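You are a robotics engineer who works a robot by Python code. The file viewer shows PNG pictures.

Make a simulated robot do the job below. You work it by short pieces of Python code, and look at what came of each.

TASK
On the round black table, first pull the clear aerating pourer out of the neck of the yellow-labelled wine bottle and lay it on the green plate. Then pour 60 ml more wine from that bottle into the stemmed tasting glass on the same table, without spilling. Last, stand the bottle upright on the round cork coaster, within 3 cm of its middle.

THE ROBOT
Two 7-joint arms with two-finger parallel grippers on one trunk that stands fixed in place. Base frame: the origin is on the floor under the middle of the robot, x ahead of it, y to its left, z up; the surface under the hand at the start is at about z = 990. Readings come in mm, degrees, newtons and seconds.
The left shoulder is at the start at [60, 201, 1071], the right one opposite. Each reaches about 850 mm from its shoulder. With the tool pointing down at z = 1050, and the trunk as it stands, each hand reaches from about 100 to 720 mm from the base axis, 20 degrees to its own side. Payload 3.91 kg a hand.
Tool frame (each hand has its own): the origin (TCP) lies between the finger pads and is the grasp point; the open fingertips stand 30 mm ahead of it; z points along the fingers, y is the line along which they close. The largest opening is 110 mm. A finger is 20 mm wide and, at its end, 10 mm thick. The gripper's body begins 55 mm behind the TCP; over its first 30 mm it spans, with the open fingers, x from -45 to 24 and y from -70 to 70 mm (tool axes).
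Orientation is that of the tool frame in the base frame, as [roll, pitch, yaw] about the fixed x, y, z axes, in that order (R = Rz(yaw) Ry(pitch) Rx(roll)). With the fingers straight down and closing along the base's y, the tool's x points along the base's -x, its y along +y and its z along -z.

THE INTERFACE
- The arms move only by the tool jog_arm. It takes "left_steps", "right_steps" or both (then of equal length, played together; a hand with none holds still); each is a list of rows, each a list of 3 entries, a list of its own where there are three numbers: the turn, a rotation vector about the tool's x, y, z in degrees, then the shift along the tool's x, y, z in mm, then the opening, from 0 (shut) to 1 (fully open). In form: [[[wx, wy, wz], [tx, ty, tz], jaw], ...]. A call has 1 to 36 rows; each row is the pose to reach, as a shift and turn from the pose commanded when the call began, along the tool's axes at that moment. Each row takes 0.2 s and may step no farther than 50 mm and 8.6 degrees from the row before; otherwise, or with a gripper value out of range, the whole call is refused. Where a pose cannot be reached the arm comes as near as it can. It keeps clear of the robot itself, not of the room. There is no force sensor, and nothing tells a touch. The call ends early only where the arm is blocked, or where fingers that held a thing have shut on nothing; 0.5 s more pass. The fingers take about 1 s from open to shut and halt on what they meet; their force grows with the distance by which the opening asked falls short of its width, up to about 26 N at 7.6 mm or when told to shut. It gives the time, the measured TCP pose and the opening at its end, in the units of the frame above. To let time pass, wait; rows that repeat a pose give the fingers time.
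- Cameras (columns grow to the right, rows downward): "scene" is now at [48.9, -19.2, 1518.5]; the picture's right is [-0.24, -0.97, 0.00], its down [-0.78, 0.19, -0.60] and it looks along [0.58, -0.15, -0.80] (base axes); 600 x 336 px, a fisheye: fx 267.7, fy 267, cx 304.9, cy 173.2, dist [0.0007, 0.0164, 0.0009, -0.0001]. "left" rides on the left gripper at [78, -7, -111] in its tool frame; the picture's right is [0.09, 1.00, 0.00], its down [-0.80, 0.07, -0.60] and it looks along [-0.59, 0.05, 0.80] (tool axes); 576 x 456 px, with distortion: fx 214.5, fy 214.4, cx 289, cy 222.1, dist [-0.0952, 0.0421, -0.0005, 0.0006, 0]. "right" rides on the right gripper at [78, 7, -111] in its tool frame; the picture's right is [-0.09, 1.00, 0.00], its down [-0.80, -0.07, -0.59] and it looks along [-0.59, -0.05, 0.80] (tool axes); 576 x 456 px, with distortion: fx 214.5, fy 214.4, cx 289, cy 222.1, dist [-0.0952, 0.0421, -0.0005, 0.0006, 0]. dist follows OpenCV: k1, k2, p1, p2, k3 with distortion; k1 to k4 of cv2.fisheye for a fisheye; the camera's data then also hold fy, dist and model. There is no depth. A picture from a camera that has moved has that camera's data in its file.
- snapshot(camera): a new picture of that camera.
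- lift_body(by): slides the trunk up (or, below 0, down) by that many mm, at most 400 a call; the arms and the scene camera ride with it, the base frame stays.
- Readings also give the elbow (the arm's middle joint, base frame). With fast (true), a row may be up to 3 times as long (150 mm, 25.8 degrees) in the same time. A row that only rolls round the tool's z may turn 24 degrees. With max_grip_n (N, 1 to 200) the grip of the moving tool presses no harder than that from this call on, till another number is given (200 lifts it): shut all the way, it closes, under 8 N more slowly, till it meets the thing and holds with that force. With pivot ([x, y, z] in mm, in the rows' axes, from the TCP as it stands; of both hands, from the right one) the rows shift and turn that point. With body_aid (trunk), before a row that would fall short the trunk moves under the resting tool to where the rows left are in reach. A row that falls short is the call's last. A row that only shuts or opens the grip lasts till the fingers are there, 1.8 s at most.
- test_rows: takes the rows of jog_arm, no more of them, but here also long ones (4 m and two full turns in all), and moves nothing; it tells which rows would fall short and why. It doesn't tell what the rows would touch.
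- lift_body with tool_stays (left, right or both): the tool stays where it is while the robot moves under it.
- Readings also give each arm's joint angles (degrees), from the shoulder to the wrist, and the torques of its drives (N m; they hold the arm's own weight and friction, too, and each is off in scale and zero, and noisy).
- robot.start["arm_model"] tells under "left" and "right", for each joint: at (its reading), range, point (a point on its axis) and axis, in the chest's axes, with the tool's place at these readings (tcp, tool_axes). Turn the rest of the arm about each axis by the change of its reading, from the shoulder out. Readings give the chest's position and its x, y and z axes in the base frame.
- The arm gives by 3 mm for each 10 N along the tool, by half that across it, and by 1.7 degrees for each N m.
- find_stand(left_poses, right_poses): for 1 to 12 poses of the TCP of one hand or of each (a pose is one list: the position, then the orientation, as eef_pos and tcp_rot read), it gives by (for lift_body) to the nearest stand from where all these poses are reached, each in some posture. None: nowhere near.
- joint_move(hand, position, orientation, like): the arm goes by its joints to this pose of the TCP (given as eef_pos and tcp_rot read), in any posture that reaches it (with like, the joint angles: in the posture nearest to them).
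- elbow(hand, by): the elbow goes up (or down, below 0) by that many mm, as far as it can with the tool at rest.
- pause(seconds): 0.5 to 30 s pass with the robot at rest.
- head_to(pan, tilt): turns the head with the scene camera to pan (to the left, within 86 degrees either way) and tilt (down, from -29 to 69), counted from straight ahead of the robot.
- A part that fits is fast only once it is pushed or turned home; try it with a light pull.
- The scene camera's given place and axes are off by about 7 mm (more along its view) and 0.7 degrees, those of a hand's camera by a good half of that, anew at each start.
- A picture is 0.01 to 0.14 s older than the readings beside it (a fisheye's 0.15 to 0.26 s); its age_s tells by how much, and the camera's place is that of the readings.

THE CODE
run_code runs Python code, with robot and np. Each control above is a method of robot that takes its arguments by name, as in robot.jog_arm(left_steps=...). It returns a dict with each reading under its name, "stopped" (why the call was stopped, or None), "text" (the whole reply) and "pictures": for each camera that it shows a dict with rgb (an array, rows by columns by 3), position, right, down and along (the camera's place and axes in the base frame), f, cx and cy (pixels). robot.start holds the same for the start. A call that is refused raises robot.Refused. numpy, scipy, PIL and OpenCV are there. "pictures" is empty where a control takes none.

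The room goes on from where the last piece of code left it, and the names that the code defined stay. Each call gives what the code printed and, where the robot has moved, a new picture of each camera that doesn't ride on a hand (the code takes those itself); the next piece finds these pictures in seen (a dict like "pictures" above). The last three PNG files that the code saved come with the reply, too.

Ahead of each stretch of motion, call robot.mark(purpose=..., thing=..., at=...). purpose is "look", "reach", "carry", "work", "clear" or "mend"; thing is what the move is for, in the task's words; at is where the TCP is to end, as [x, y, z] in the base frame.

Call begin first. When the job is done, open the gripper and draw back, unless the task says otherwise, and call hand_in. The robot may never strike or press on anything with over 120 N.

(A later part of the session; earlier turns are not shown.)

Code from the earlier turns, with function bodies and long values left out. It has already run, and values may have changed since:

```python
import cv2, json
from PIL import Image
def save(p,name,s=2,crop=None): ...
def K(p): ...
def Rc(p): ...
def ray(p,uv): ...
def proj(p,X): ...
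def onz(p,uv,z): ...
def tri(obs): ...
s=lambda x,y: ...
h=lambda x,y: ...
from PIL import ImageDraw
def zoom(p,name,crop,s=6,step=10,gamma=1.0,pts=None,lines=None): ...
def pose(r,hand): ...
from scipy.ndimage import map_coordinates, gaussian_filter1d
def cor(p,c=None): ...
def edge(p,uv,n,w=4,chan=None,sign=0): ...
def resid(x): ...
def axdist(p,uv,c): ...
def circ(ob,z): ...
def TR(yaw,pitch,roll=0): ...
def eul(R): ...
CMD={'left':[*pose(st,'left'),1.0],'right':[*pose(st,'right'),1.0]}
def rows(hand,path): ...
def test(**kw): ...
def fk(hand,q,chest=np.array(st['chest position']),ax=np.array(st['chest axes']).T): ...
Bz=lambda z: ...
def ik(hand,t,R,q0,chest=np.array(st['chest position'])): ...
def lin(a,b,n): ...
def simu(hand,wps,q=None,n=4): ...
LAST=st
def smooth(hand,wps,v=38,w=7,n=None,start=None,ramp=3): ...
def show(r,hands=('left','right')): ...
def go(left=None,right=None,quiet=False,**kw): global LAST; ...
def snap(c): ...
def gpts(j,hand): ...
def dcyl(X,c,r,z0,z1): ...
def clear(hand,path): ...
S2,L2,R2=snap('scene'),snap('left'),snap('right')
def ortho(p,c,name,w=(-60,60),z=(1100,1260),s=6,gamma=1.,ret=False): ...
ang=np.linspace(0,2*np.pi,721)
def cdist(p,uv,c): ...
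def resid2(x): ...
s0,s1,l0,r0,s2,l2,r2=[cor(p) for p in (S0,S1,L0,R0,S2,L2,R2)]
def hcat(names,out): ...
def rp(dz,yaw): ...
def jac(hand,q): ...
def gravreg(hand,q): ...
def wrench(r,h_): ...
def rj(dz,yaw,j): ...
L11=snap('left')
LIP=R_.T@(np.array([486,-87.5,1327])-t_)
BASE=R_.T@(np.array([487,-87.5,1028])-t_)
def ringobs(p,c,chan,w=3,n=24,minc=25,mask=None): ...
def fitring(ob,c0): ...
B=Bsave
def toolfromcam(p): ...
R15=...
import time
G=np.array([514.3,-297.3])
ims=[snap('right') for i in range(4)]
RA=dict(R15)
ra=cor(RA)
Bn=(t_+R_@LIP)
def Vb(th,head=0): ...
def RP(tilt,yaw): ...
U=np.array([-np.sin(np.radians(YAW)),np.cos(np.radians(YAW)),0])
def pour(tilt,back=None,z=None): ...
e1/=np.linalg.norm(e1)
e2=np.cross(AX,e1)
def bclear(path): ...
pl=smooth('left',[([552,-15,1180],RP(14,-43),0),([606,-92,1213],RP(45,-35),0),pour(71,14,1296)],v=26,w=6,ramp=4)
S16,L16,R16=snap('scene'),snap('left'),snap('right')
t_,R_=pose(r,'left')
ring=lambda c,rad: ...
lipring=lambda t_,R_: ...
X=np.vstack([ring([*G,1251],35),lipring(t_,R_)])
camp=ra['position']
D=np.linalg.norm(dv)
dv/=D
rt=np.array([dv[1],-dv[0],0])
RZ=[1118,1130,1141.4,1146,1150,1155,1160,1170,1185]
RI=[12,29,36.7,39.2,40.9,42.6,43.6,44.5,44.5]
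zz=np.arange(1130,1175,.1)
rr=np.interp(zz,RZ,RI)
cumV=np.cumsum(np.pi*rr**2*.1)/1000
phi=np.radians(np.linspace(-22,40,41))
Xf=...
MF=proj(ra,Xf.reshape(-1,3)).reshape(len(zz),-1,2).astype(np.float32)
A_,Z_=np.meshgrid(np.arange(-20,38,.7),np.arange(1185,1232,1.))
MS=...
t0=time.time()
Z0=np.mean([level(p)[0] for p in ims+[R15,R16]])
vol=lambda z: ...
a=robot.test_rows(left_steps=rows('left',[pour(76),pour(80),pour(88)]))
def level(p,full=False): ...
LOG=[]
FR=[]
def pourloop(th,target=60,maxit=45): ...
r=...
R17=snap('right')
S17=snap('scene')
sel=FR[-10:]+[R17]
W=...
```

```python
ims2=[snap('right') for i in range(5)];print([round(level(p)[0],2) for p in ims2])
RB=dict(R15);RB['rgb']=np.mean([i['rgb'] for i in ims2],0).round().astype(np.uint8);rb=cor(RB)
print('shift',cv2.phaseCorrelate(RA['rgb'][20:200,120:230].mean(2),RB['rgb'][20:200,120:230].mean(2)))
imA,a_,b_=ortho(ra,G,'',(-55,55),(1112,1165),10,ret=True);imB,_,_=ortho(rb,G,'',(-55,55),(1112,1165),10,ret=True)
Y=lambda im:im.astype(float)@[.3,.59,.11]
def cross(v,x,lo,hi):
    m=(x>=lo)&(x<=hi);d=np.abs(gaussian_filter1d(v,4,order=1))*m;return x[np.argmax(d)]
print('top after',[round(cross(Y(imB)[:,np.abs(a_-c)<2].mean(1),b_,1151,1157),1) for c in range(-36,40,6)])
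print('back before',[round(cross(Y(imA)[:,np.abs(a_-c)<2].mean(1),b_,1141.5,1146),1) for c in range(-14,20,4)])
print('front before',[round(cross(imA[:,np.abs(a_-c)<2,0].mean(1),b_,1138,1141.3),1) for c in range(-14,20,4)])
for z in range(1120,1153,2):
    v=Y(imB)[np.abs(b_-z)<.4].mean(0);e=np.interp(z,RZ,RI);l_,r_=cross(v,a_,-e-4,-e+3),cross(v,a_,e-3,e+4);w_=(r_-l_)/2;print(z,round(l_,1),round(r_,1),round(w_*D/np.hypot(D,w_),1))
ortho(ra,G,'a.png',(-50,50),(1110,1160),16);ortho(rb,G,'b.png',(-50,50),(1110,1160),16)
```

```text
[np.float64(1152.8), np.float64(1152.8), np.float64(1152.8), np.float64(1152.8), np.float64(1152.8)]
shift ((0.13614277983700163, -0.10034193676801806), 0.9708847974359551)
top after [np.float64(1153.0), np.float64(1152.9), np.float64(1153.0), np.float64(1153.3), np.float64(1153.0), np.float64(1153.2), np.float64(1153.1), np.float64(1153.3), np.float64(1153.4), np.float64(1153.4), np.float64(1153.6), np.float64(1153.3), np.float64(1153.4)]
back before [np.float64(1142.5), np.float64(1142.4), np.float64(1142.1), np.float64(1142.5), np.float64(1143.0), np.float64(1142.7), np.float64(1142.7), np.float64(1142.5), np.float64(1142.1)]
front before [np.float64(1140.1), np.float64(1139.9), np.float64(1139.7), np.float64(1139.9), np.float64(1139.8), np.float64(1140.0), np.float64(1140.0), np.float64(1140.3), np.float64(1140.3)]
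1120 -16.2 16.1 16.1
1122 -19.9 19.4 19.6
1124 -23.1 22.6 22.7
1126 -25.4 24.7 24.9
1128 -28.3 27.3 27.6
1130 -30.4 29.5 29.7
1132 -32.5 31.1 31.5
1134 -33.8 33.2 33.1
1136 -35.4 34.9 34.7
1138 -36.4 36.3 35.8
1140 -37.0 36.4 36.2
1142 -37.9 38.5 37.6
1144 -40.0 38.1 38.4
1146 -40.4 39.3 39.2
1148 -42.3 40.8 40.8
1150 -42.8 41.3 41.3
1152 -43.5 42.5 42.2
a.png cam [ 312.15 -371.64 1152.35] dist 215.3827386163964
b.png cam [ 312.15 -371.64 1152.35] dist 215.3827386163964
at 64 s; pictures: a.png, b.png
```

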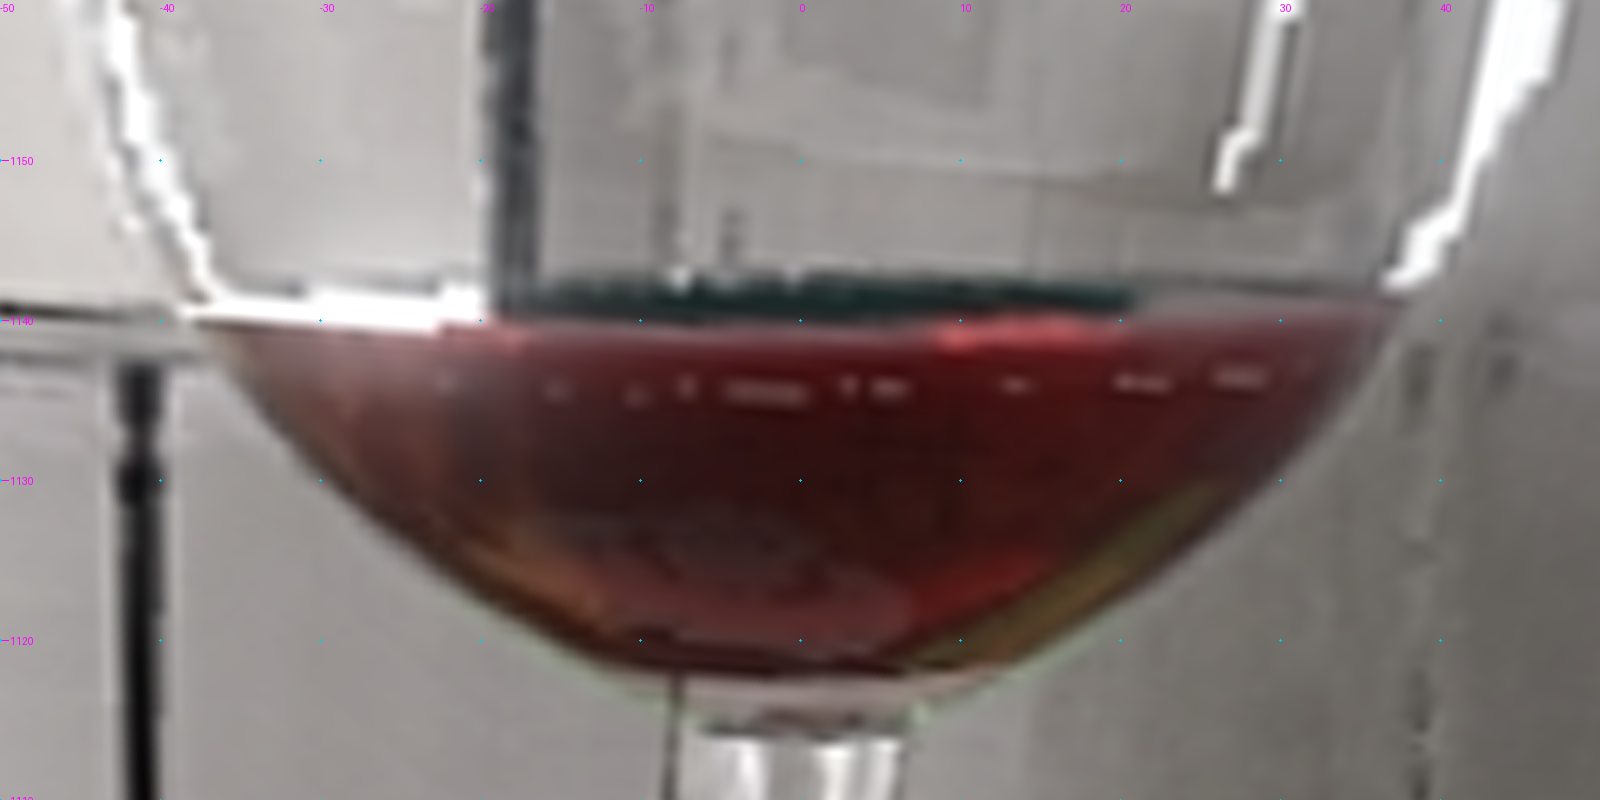

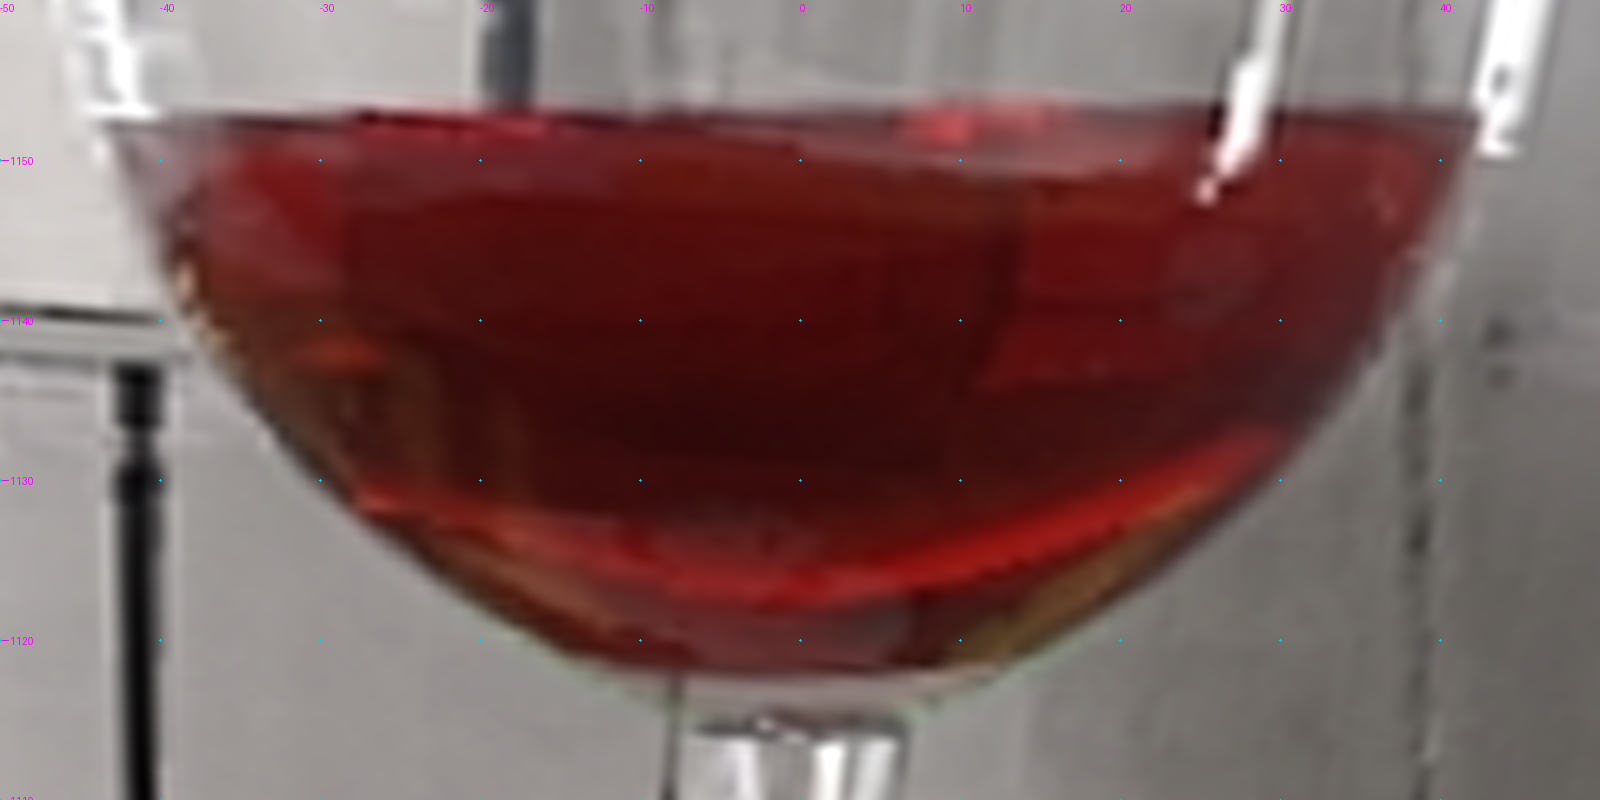

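```python
CO=np.array([695.3,78.8]);RC=TR(-25,-8)
def stand(dz,j=0): return (np.array([*CO,995+dz])-RC@BASE+[1,.8,0],RC,j)
pl=smooth('left',[pour(64,24,1310),([622,-78,1213],RP(40,-32),0),([668,20,1175],RP(9,-27),0),stand(18)],v=28,w=6.5,ramp=3.5)
bclear(pl)
c=CMD['right'];pr=smooth('right',[(c[0]+[-40,-40,0],c[1],1)],v=14,ramp=2);pr=pr+[pr[-1]]*(len(pl)-len(pr))
t=test(left=pl+[stand(0)],right=pr+[pr[-1]])
if 'every row' in t['text']:
    robot.mark(purpose='carry',thing='wine bottle',at=stand(0)[0].tolist())
    r=go(left=pl,right=pr);print(wrench(r,'left'))
    S18,L18,R18=snap('scene'),snap('left'),snap('right'); rd18=r
    t_,R_=pose(r,'left');print(t_+R_@LIP,t_+R_@BASE)
    save(L11,'a.png',1.5);save(L18,'b.png',1.5);hcat(['a.png','b.png'],'l.png')
    ortho(cor(S18),CO,'a.png',(-80,80),(940,1340),3);ortho(cor(R18),CO,'b.png',(-80,80),(940,1340),3);ortho(cor(L18),CO,'c.png',(-80,80),(940,1340),3);hcat(['a.png','b.png','c.png'],'e.png')
```

```text
tcp [ 621.59 -126.33 1236.78] lip [ 521.02 -286.99 1286.42] tilt 75.3 glass 13 low 1163 rh 106
tcp [ 621.8  -126.22 1232.93] lip [ 522.61 -284.6  1291.79] tilt 72.5 glass 17 low 1159 rh 110
tcp [ 622.08 -125.81 1227.3 ] lip [ 525.73 -279.75 1300.85] tilt 67.9 glass 25 low 1153 rh 117
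tcp [ 622.17 -124.18 1222.41] lip [ 530.98 -270.83 1314.97] tilt 61.8 glass 38 low 1140 rh 129
tcp [ 622.13 -115.88 1219.57] lip [ 537.28 -253.65 1330.06] tilt 55.6 glass 57 low 1130 rh 145
tcp [ 622.06 -102.24 1217.38] lip [ 544.6  -229.6  1344.54] tilt 49.5 glass 80 low 1121 rh 164
tcp [ 622.01  -86.1  1214.84] lip [ 552.95 -201.67 1357.2 ] tilt 43.4 glass 102 low 1114 rh 178
tcp [ 622.7   -70.43 1210.89] lip [ 563.03 -173.02 1366.78] tilt 37.2 glass 123 low 1106 rh 188
tcp [ 627.68  -54.47 1206.16] lip [ 578.16 -143.04 1373.77] tilt 31.2 glass 146 low 1098 rh 203
tcp [ 636.14  -37.46 1200.55] lip [ 597.21 -110.97 1377.94] tilt 25.1 glass 164 low 1091 rh 222
tcp [ 647.08  -18.72 1193.49] lip [ 618.88  -76.22 1378.66] tilt 19.0 glass 186 low 1084 rh 245
tcp [ 659.3     2.34 1184.18] lip [ 641.27  -38.82 1374.89] tilt 13.2 glass 211 low 1075 rh 272
tcp [ 669.62   23.8  1172.71] lip [ 659.3    -3.58 1366.44] tilt 8.5 glass 236 low 1065 rh 298
tcp [ 677.65   43.36 1156.86] lip [ 672.76   26.22 1351.98] tilt 5.1 glass 259 low 1051 rh 321
tcp [ 684.44   60.65 1139.08] lip [ 683.48   51.11 1334.78] tilt 2.6 glass 279 low 1034 rh 342
tcp [ 688.92   72.39 1126.  ] lip [ 690.12   67.28 1321.86] tilt 1.2 glass 292 low 1022 rh 356
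tcp [ 691.48   79.19 1118.29] lip [ 693.71   76.37 1314.19] tilt 0.5 glass 300 low 1015 rh 364
tcp [ 692.21   81.13 1116.09] lip [ 694.71   78.93 1312.  ] tilt 0.3 glass 302 low 1013 rh 366
every row is in reach
t 67.6 stopped None
left [ 689.8   80.6 1117.9] [179.4  81.9 154.2] w 71.7 dcmd [-2.41 -0.53  1.81] [ 0.12  0.05 -0.21] 
  q [ -8.4  38.8  -1.3  91.9 -30.4 -27.9   5.4] tq [ -7.87 -22.18   3.91  -7.61   0.26  -2.67  -0.08] elb [ 269.3  261.8 1328.7]
right [ 371.2 -378.7 1219. ] [-177.9   85.9 -156.3] w 108.0 dcmd [-1.81 -0.49  4.  ] [-0.18  0.03 -0.39] 
  q [-38.  -46.  -53.2 120.7  28.1  27.3 -84.7] tq [ 0.02  8.34  5.32 -3.76  0.59 -0.2  -0.02] elb [-131.7 -420.9 1239.8]
[-3.28 -0.43  6.83 -0.01 -0.45  0.77]
[ 692.47   77.98 1313.8 ] [ 693.79   79.27 1014.8 ]
a.png cam [  57.52  -18.19 1547.91] dist 645.1094508266671
b.png cam [ 273.65 -411.95 1153.97] dist 647.0143508486087
c.png cam [ 577.26  129.58 1054.27] dist 128.49459046969412
at 68 s; pictures: scene, l.png, e.png
```

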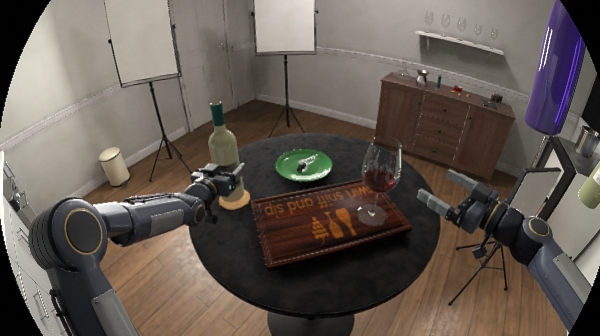

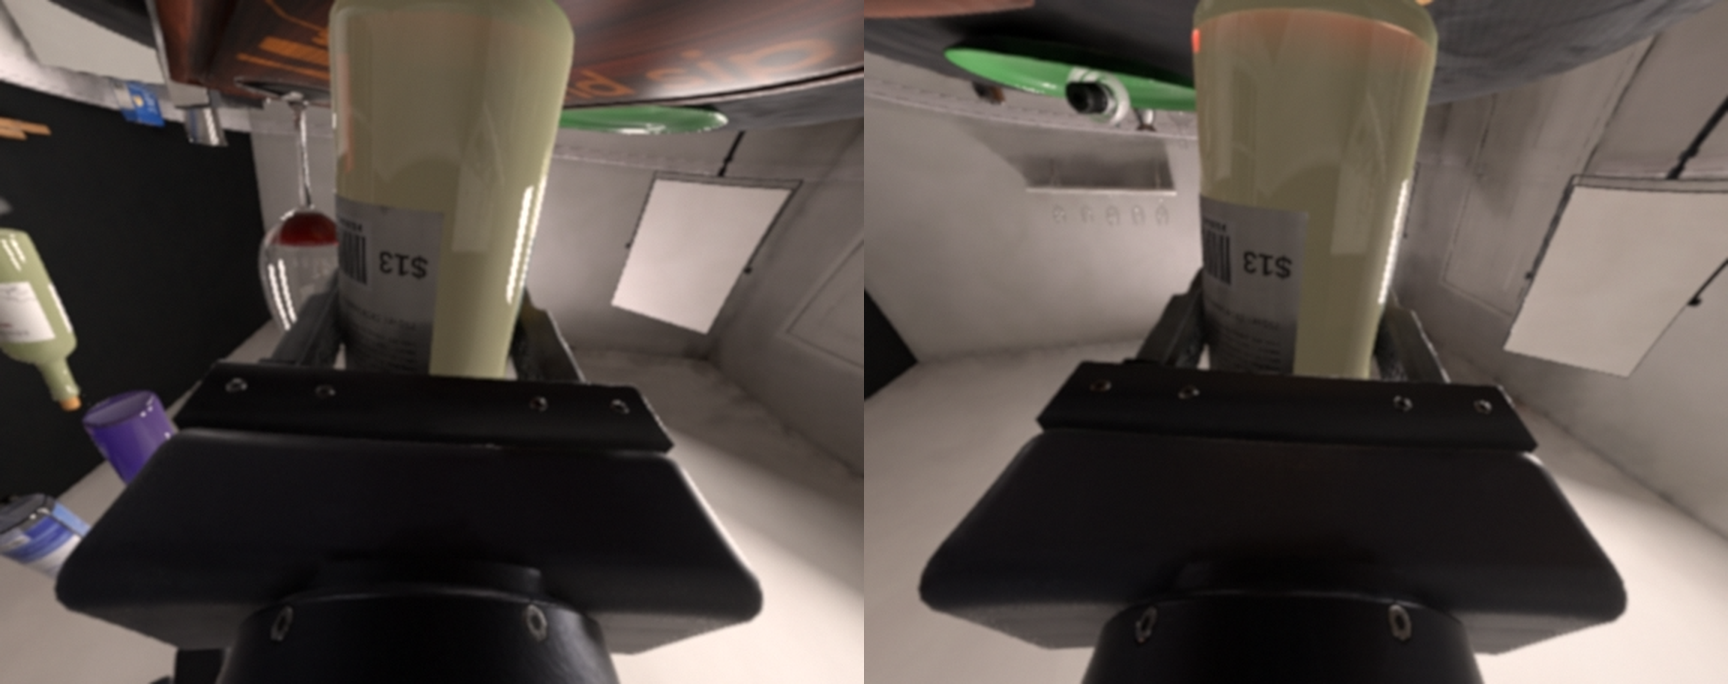

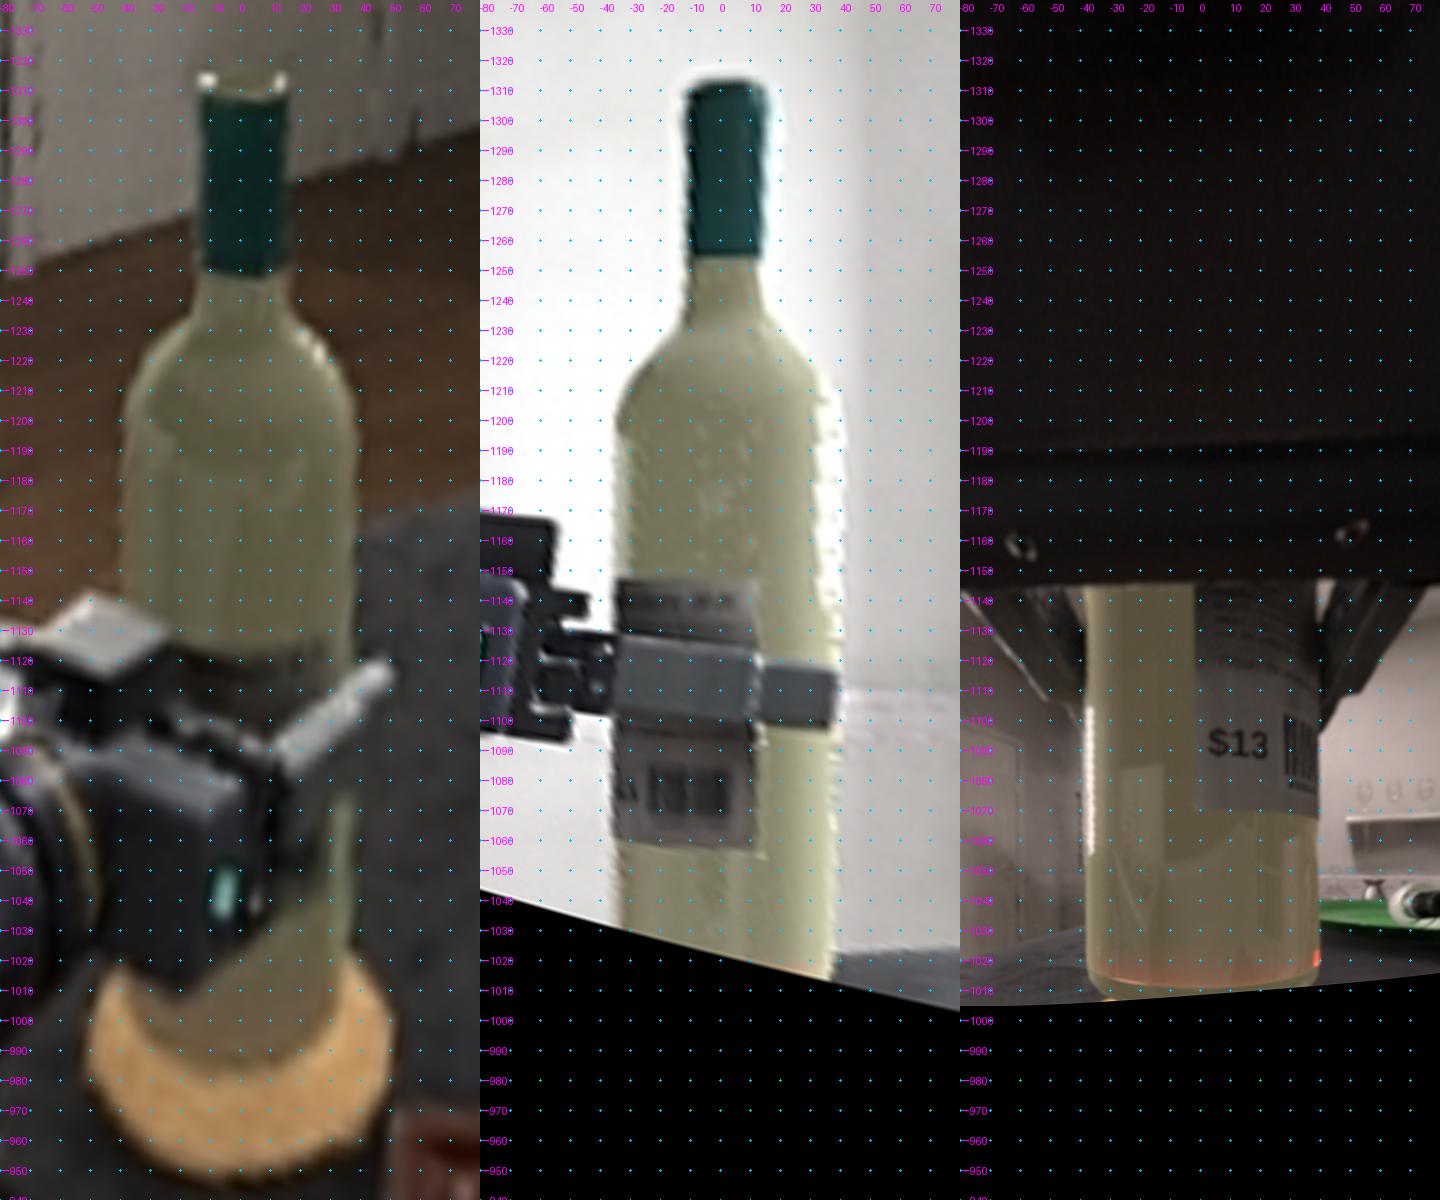

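```python
CO=np.array([697.,79.])
pl=[stand(13),stand(6),stand(1),stand(-2.5),stand(-5)]
robot.mark(purpose='carry',thing='wine bottle',at=pl[-1][0].tolist())
r=go(left=pl);print(wrench(rd18,'left'),wrench(r,'left'));t_,R_=pose(r,'left');print(t_+R_@LIP,t_+R_@BASE);rd19=r
L19=snap('left');save(L19,'l.png',1.5)
```

```text
t 68.9 stopped None
left [ 692.2   79.8 1097.6] [178.7  82.3 153.6] w 71.7 dcmd [-1.71 -1.53  4.51] [ 0.03 -0.35 -0.11] 
  q [ -7.7  41.4  -1.9  92.  -29.7 -31.    4.3] tq [ -5.98 -17.52   3.63  -5.63  -0.06  -1.62   0.05] elb [ 282.1  258.4 1318.3]
[-3.28 -0.43  6.83 -0.01 -0.45  0.77] [ 4.14 -0.06 -2.04 -0.53 -0.77 -0.71]
[ 693.51   77.49 1293.51] [696.91  78.32 994.53]
at 69 s; pictures: scene, l.png
```

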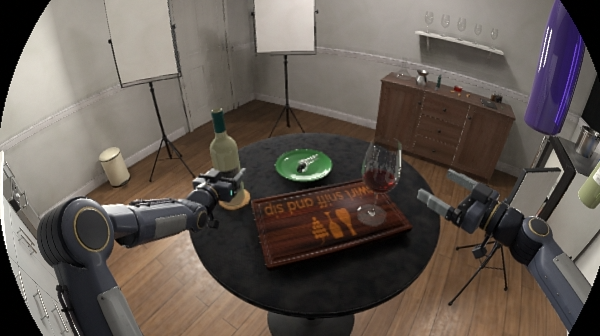

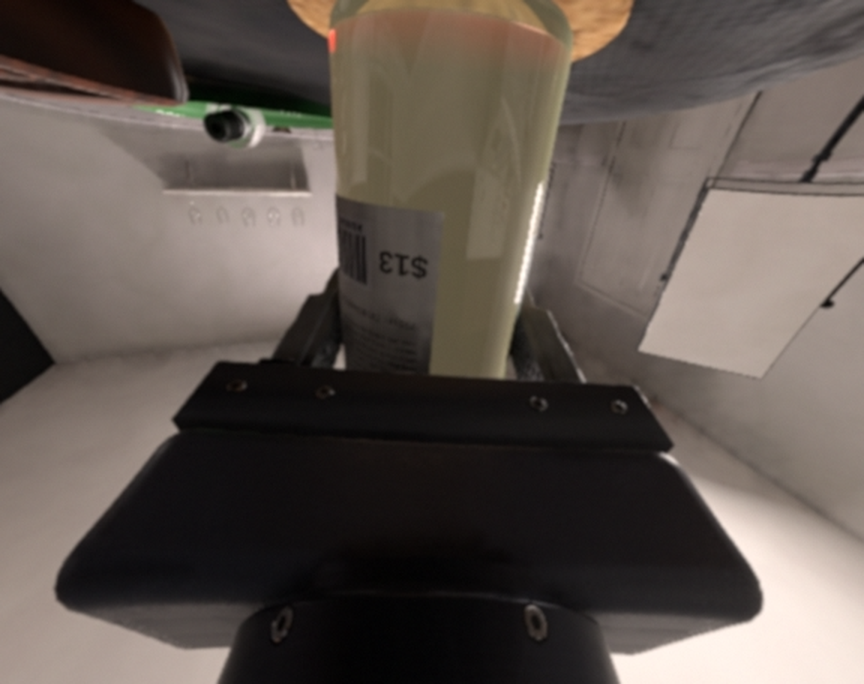

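```python
c=CMD['left'];o=(c[0],c[1],1.)
end=c[0]-RC[:,2]*135+[0,0,45]
pl=[o]+smooth('left',[(end,RC,1)],start=o,v=28,ramp=2.5)
t=test(left=pl)
robot.mark(purpose='clear',thing='wine bottle',at=end.tolist())
r=go(left=pl)
S20,L20,R20=snap('scene'),snap('left'),snap('right')
zoom(S20,'s.png',(170,90,450,320),5,20,gamma=.8);save(L20,'l.png',1.5)
ortho(cor(S20),CO,'a.png',(-80,80),(940,1340),3);ortho(cor(L20),CO,'b.png',(-80,80),(940,1340),3);ortho(l2,B,'c.png',(-80,80),(970,1370),3);ortho(cor(R20),G,'d.png',(-80,80),(940,1340),3);hcat(['a.png','b.png','c.png','d.png'],'e.png')
```

```text
every row is in reach
t 72.3 stopped None
left [ 571.6  137.2 1158.1] [178.8  82.2 153.5] w 109.8 dcmd [-1.15 -0.63  1.22] [ 0.06 -0.25 -0.31] 
  q [ -3.5  16.4  -0.4 115.6 -36.2 -30.5   8.3] tq [ -3.49 -10.08   2.25  -4.13   0.19  -1.15  -0.07] elb [ 154.7  308.2 1379.2]
a.png cam [  55.92  -17.99 1548.  ] dist 648.3755555232052
b.png cam [ 459.66  185.88 1094.16] dist 260.2907214470612
c.png cam [ 345.02   76.85 1084.27] dist 215.9703556297414
d.png cam [ 273.25 -411.75 1154.07] dist 266.8428612915037
at 72 s; pictures: scene, s.png, l.png, e.png
```

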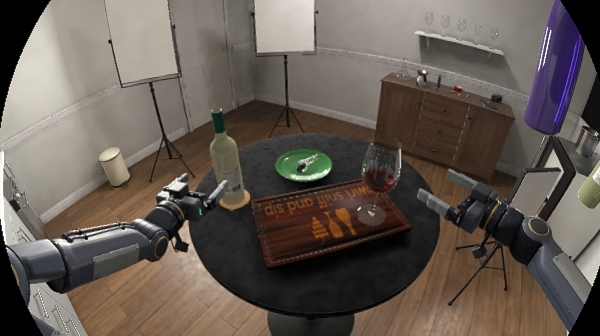

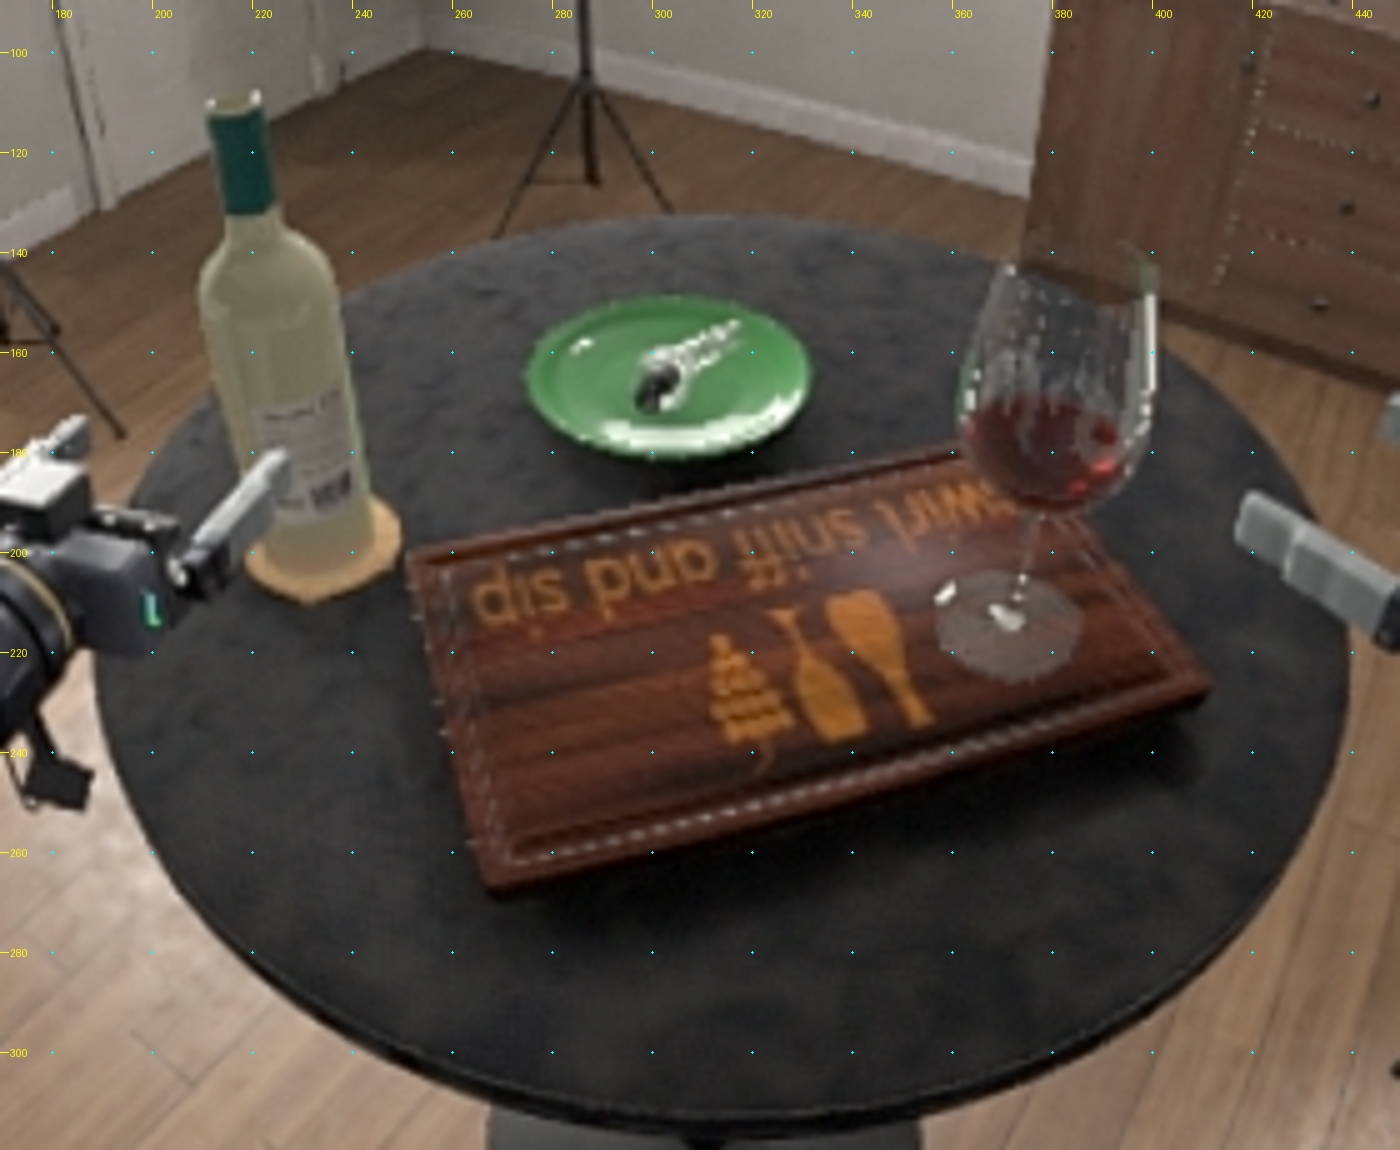

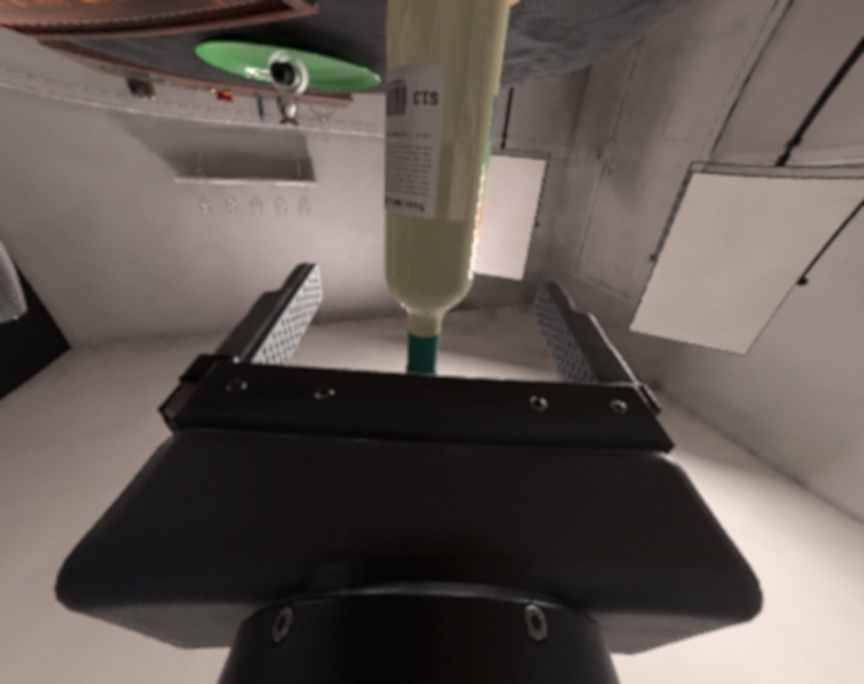

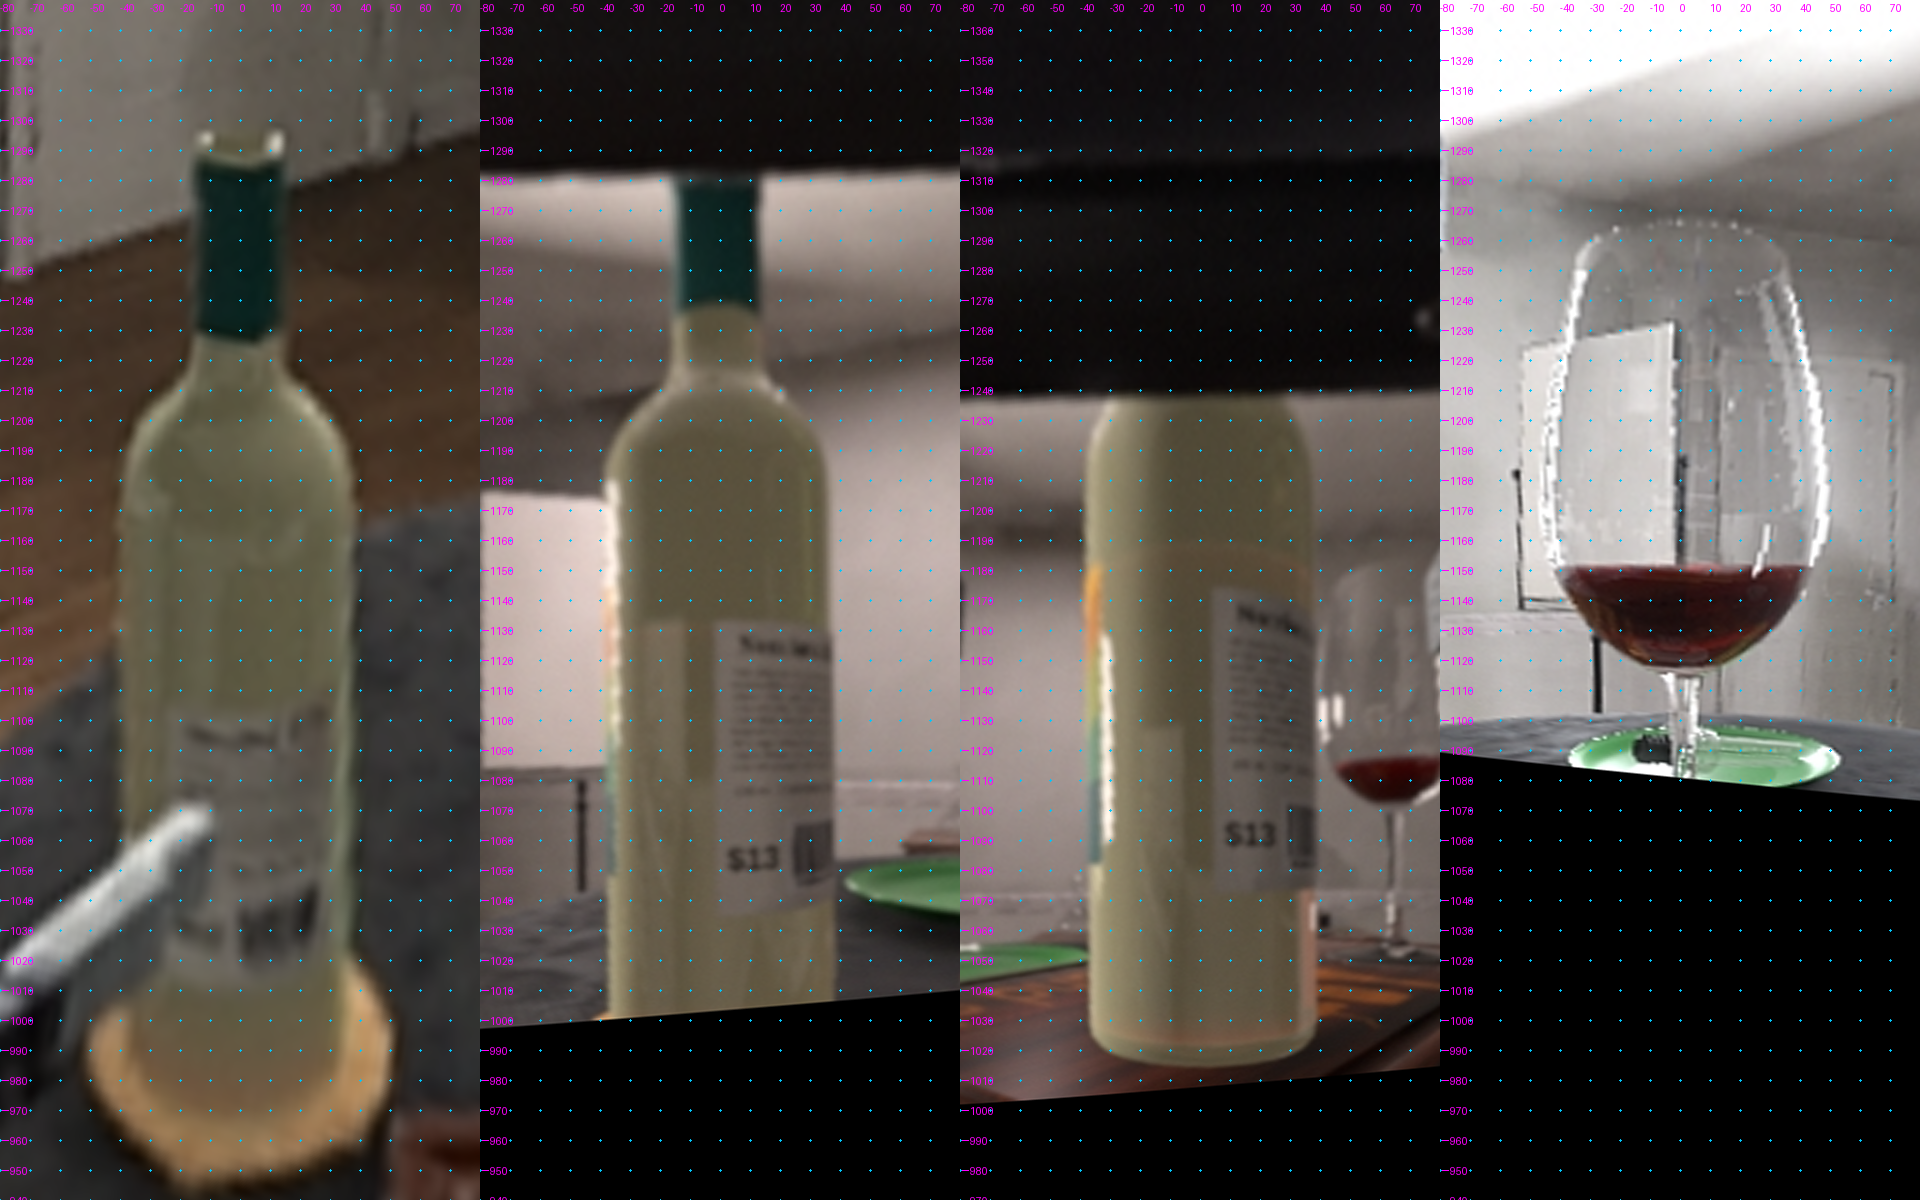

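```python
LA=dict(L20);LA['rgb']=np.mean([snap('left')['rgb'] for i in range(4)],0).round().astype(np.uint8)
def chroma(p,c,z,name):
    im,a,b=ortho(cor(p),c,'',(-45,45),z,8,ret=True);f=cv2.GaussianBlur(im.astype(np.float32),(0,0),3);v=(f[...,0]-f[...,1])/(f[...,0]+f[...,1])
    I=Image.fromarray(np.vstack([im,cv2.applyColorMap(np.clip((v+.01)/.1*255,0,255).astype(np.uint8),cv2.COLORMAP_JET)[...,::-1]]));d=ImageDraw.Draw(I)
    for zz_ in range(z[0],z[1],5):
        for k in(0,1): y=(z[1]-zz_)*8+k*len(b);d.line([0,y,8,y],fill=(255,255,255));d.text((10,y-5),str(zz_),fill=(255,255,255))
    I.save(name)
chroma(L2,B,(1145,1205),'a.png');chroma(LA,CO,(1105,1165),'b.png');chroma(RA,Bn[:2]+[4,-2],(1153,1213),'c.png');chroma(R20,CO,(1105,1165),'d.png');hcat(['a.png','b.png','c.png','d.png'],'e.png')
ortho(cor(R20),G,'g.png',(-50,50),(1110,1160),14)
```

```text
code43:4: RuntimeWarning: invalid value encountered in divide
  im,a,b=ortho(cor(p),c,'',(-45,45),z,8,ret=True);f=cv2.GaussianBlur(im.astype(np.float32),(0,0),3);v=(f[...,0]-f[...,1])/(f[...,0]+f[...,1])
code43:5: RuntimeWarning: invalid value encountered in cast
  I=Image.fromarray(np.vstack([im,cv2.applyColorMap(np.clip((v+.01)/.1*255,0,255).astype(np.uint8),cv2.COLORMAP_JET)[...,::-1]]));d=ImageDraw.Draw(I)
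g.png cam [ 273.25 -411.75 1154.07] dist 266.8428612915037
at 72 s; pictures: g.png
```

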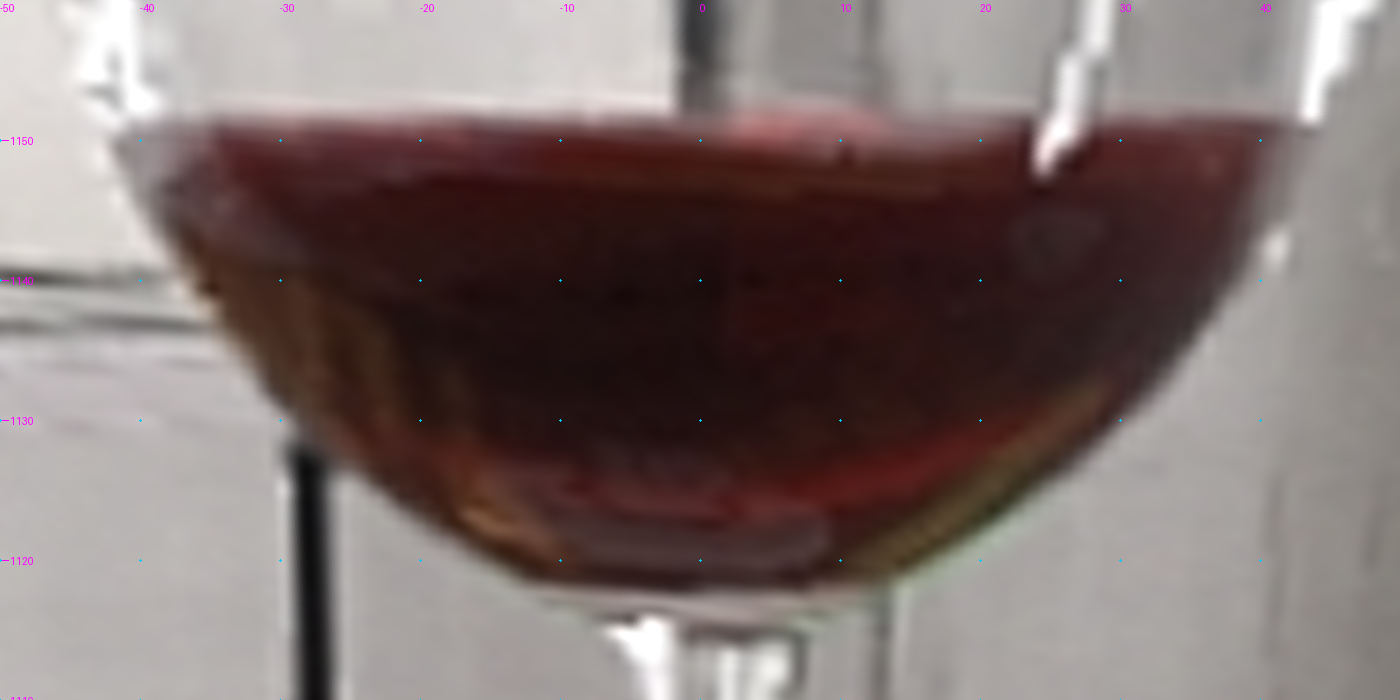

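```python
Image.open('e.png').resize((1920,640)).save('e2.png')
ims3=[snap('right') for i in range(6)]
RC3=dict(R20);RC3['rgb']=np.mean([i['rgb'] for i in ims3],0).round().astype(np.uint8);rc3=cor(RC3)
def raw(p,c,s): return cv2.resize(np.ascontiguousarray(p['rgb'][c[1]:c[3],c[0]:c[2]][::-1,::-1]),None,fx=s,fy=s,interpolation=cv2.INTER_NEAREST)
print(proj(rc3,[*G,1140]),proj(ra,[*G,1140]))
Image.fromarray(np.vstack([np.hstack([raw(RA,(230,32,335,92),9),raw(RB,(230,32,335,92),9)]),np.hstack([raw(R18,(250,32,355,92),9),raw(RC3,(250,32,355,92),9)])])).save('f.png')
```

```text
[304.3   75.74] [281.15  76.95]
at 72 s; pictures: e2.png, f.png
```

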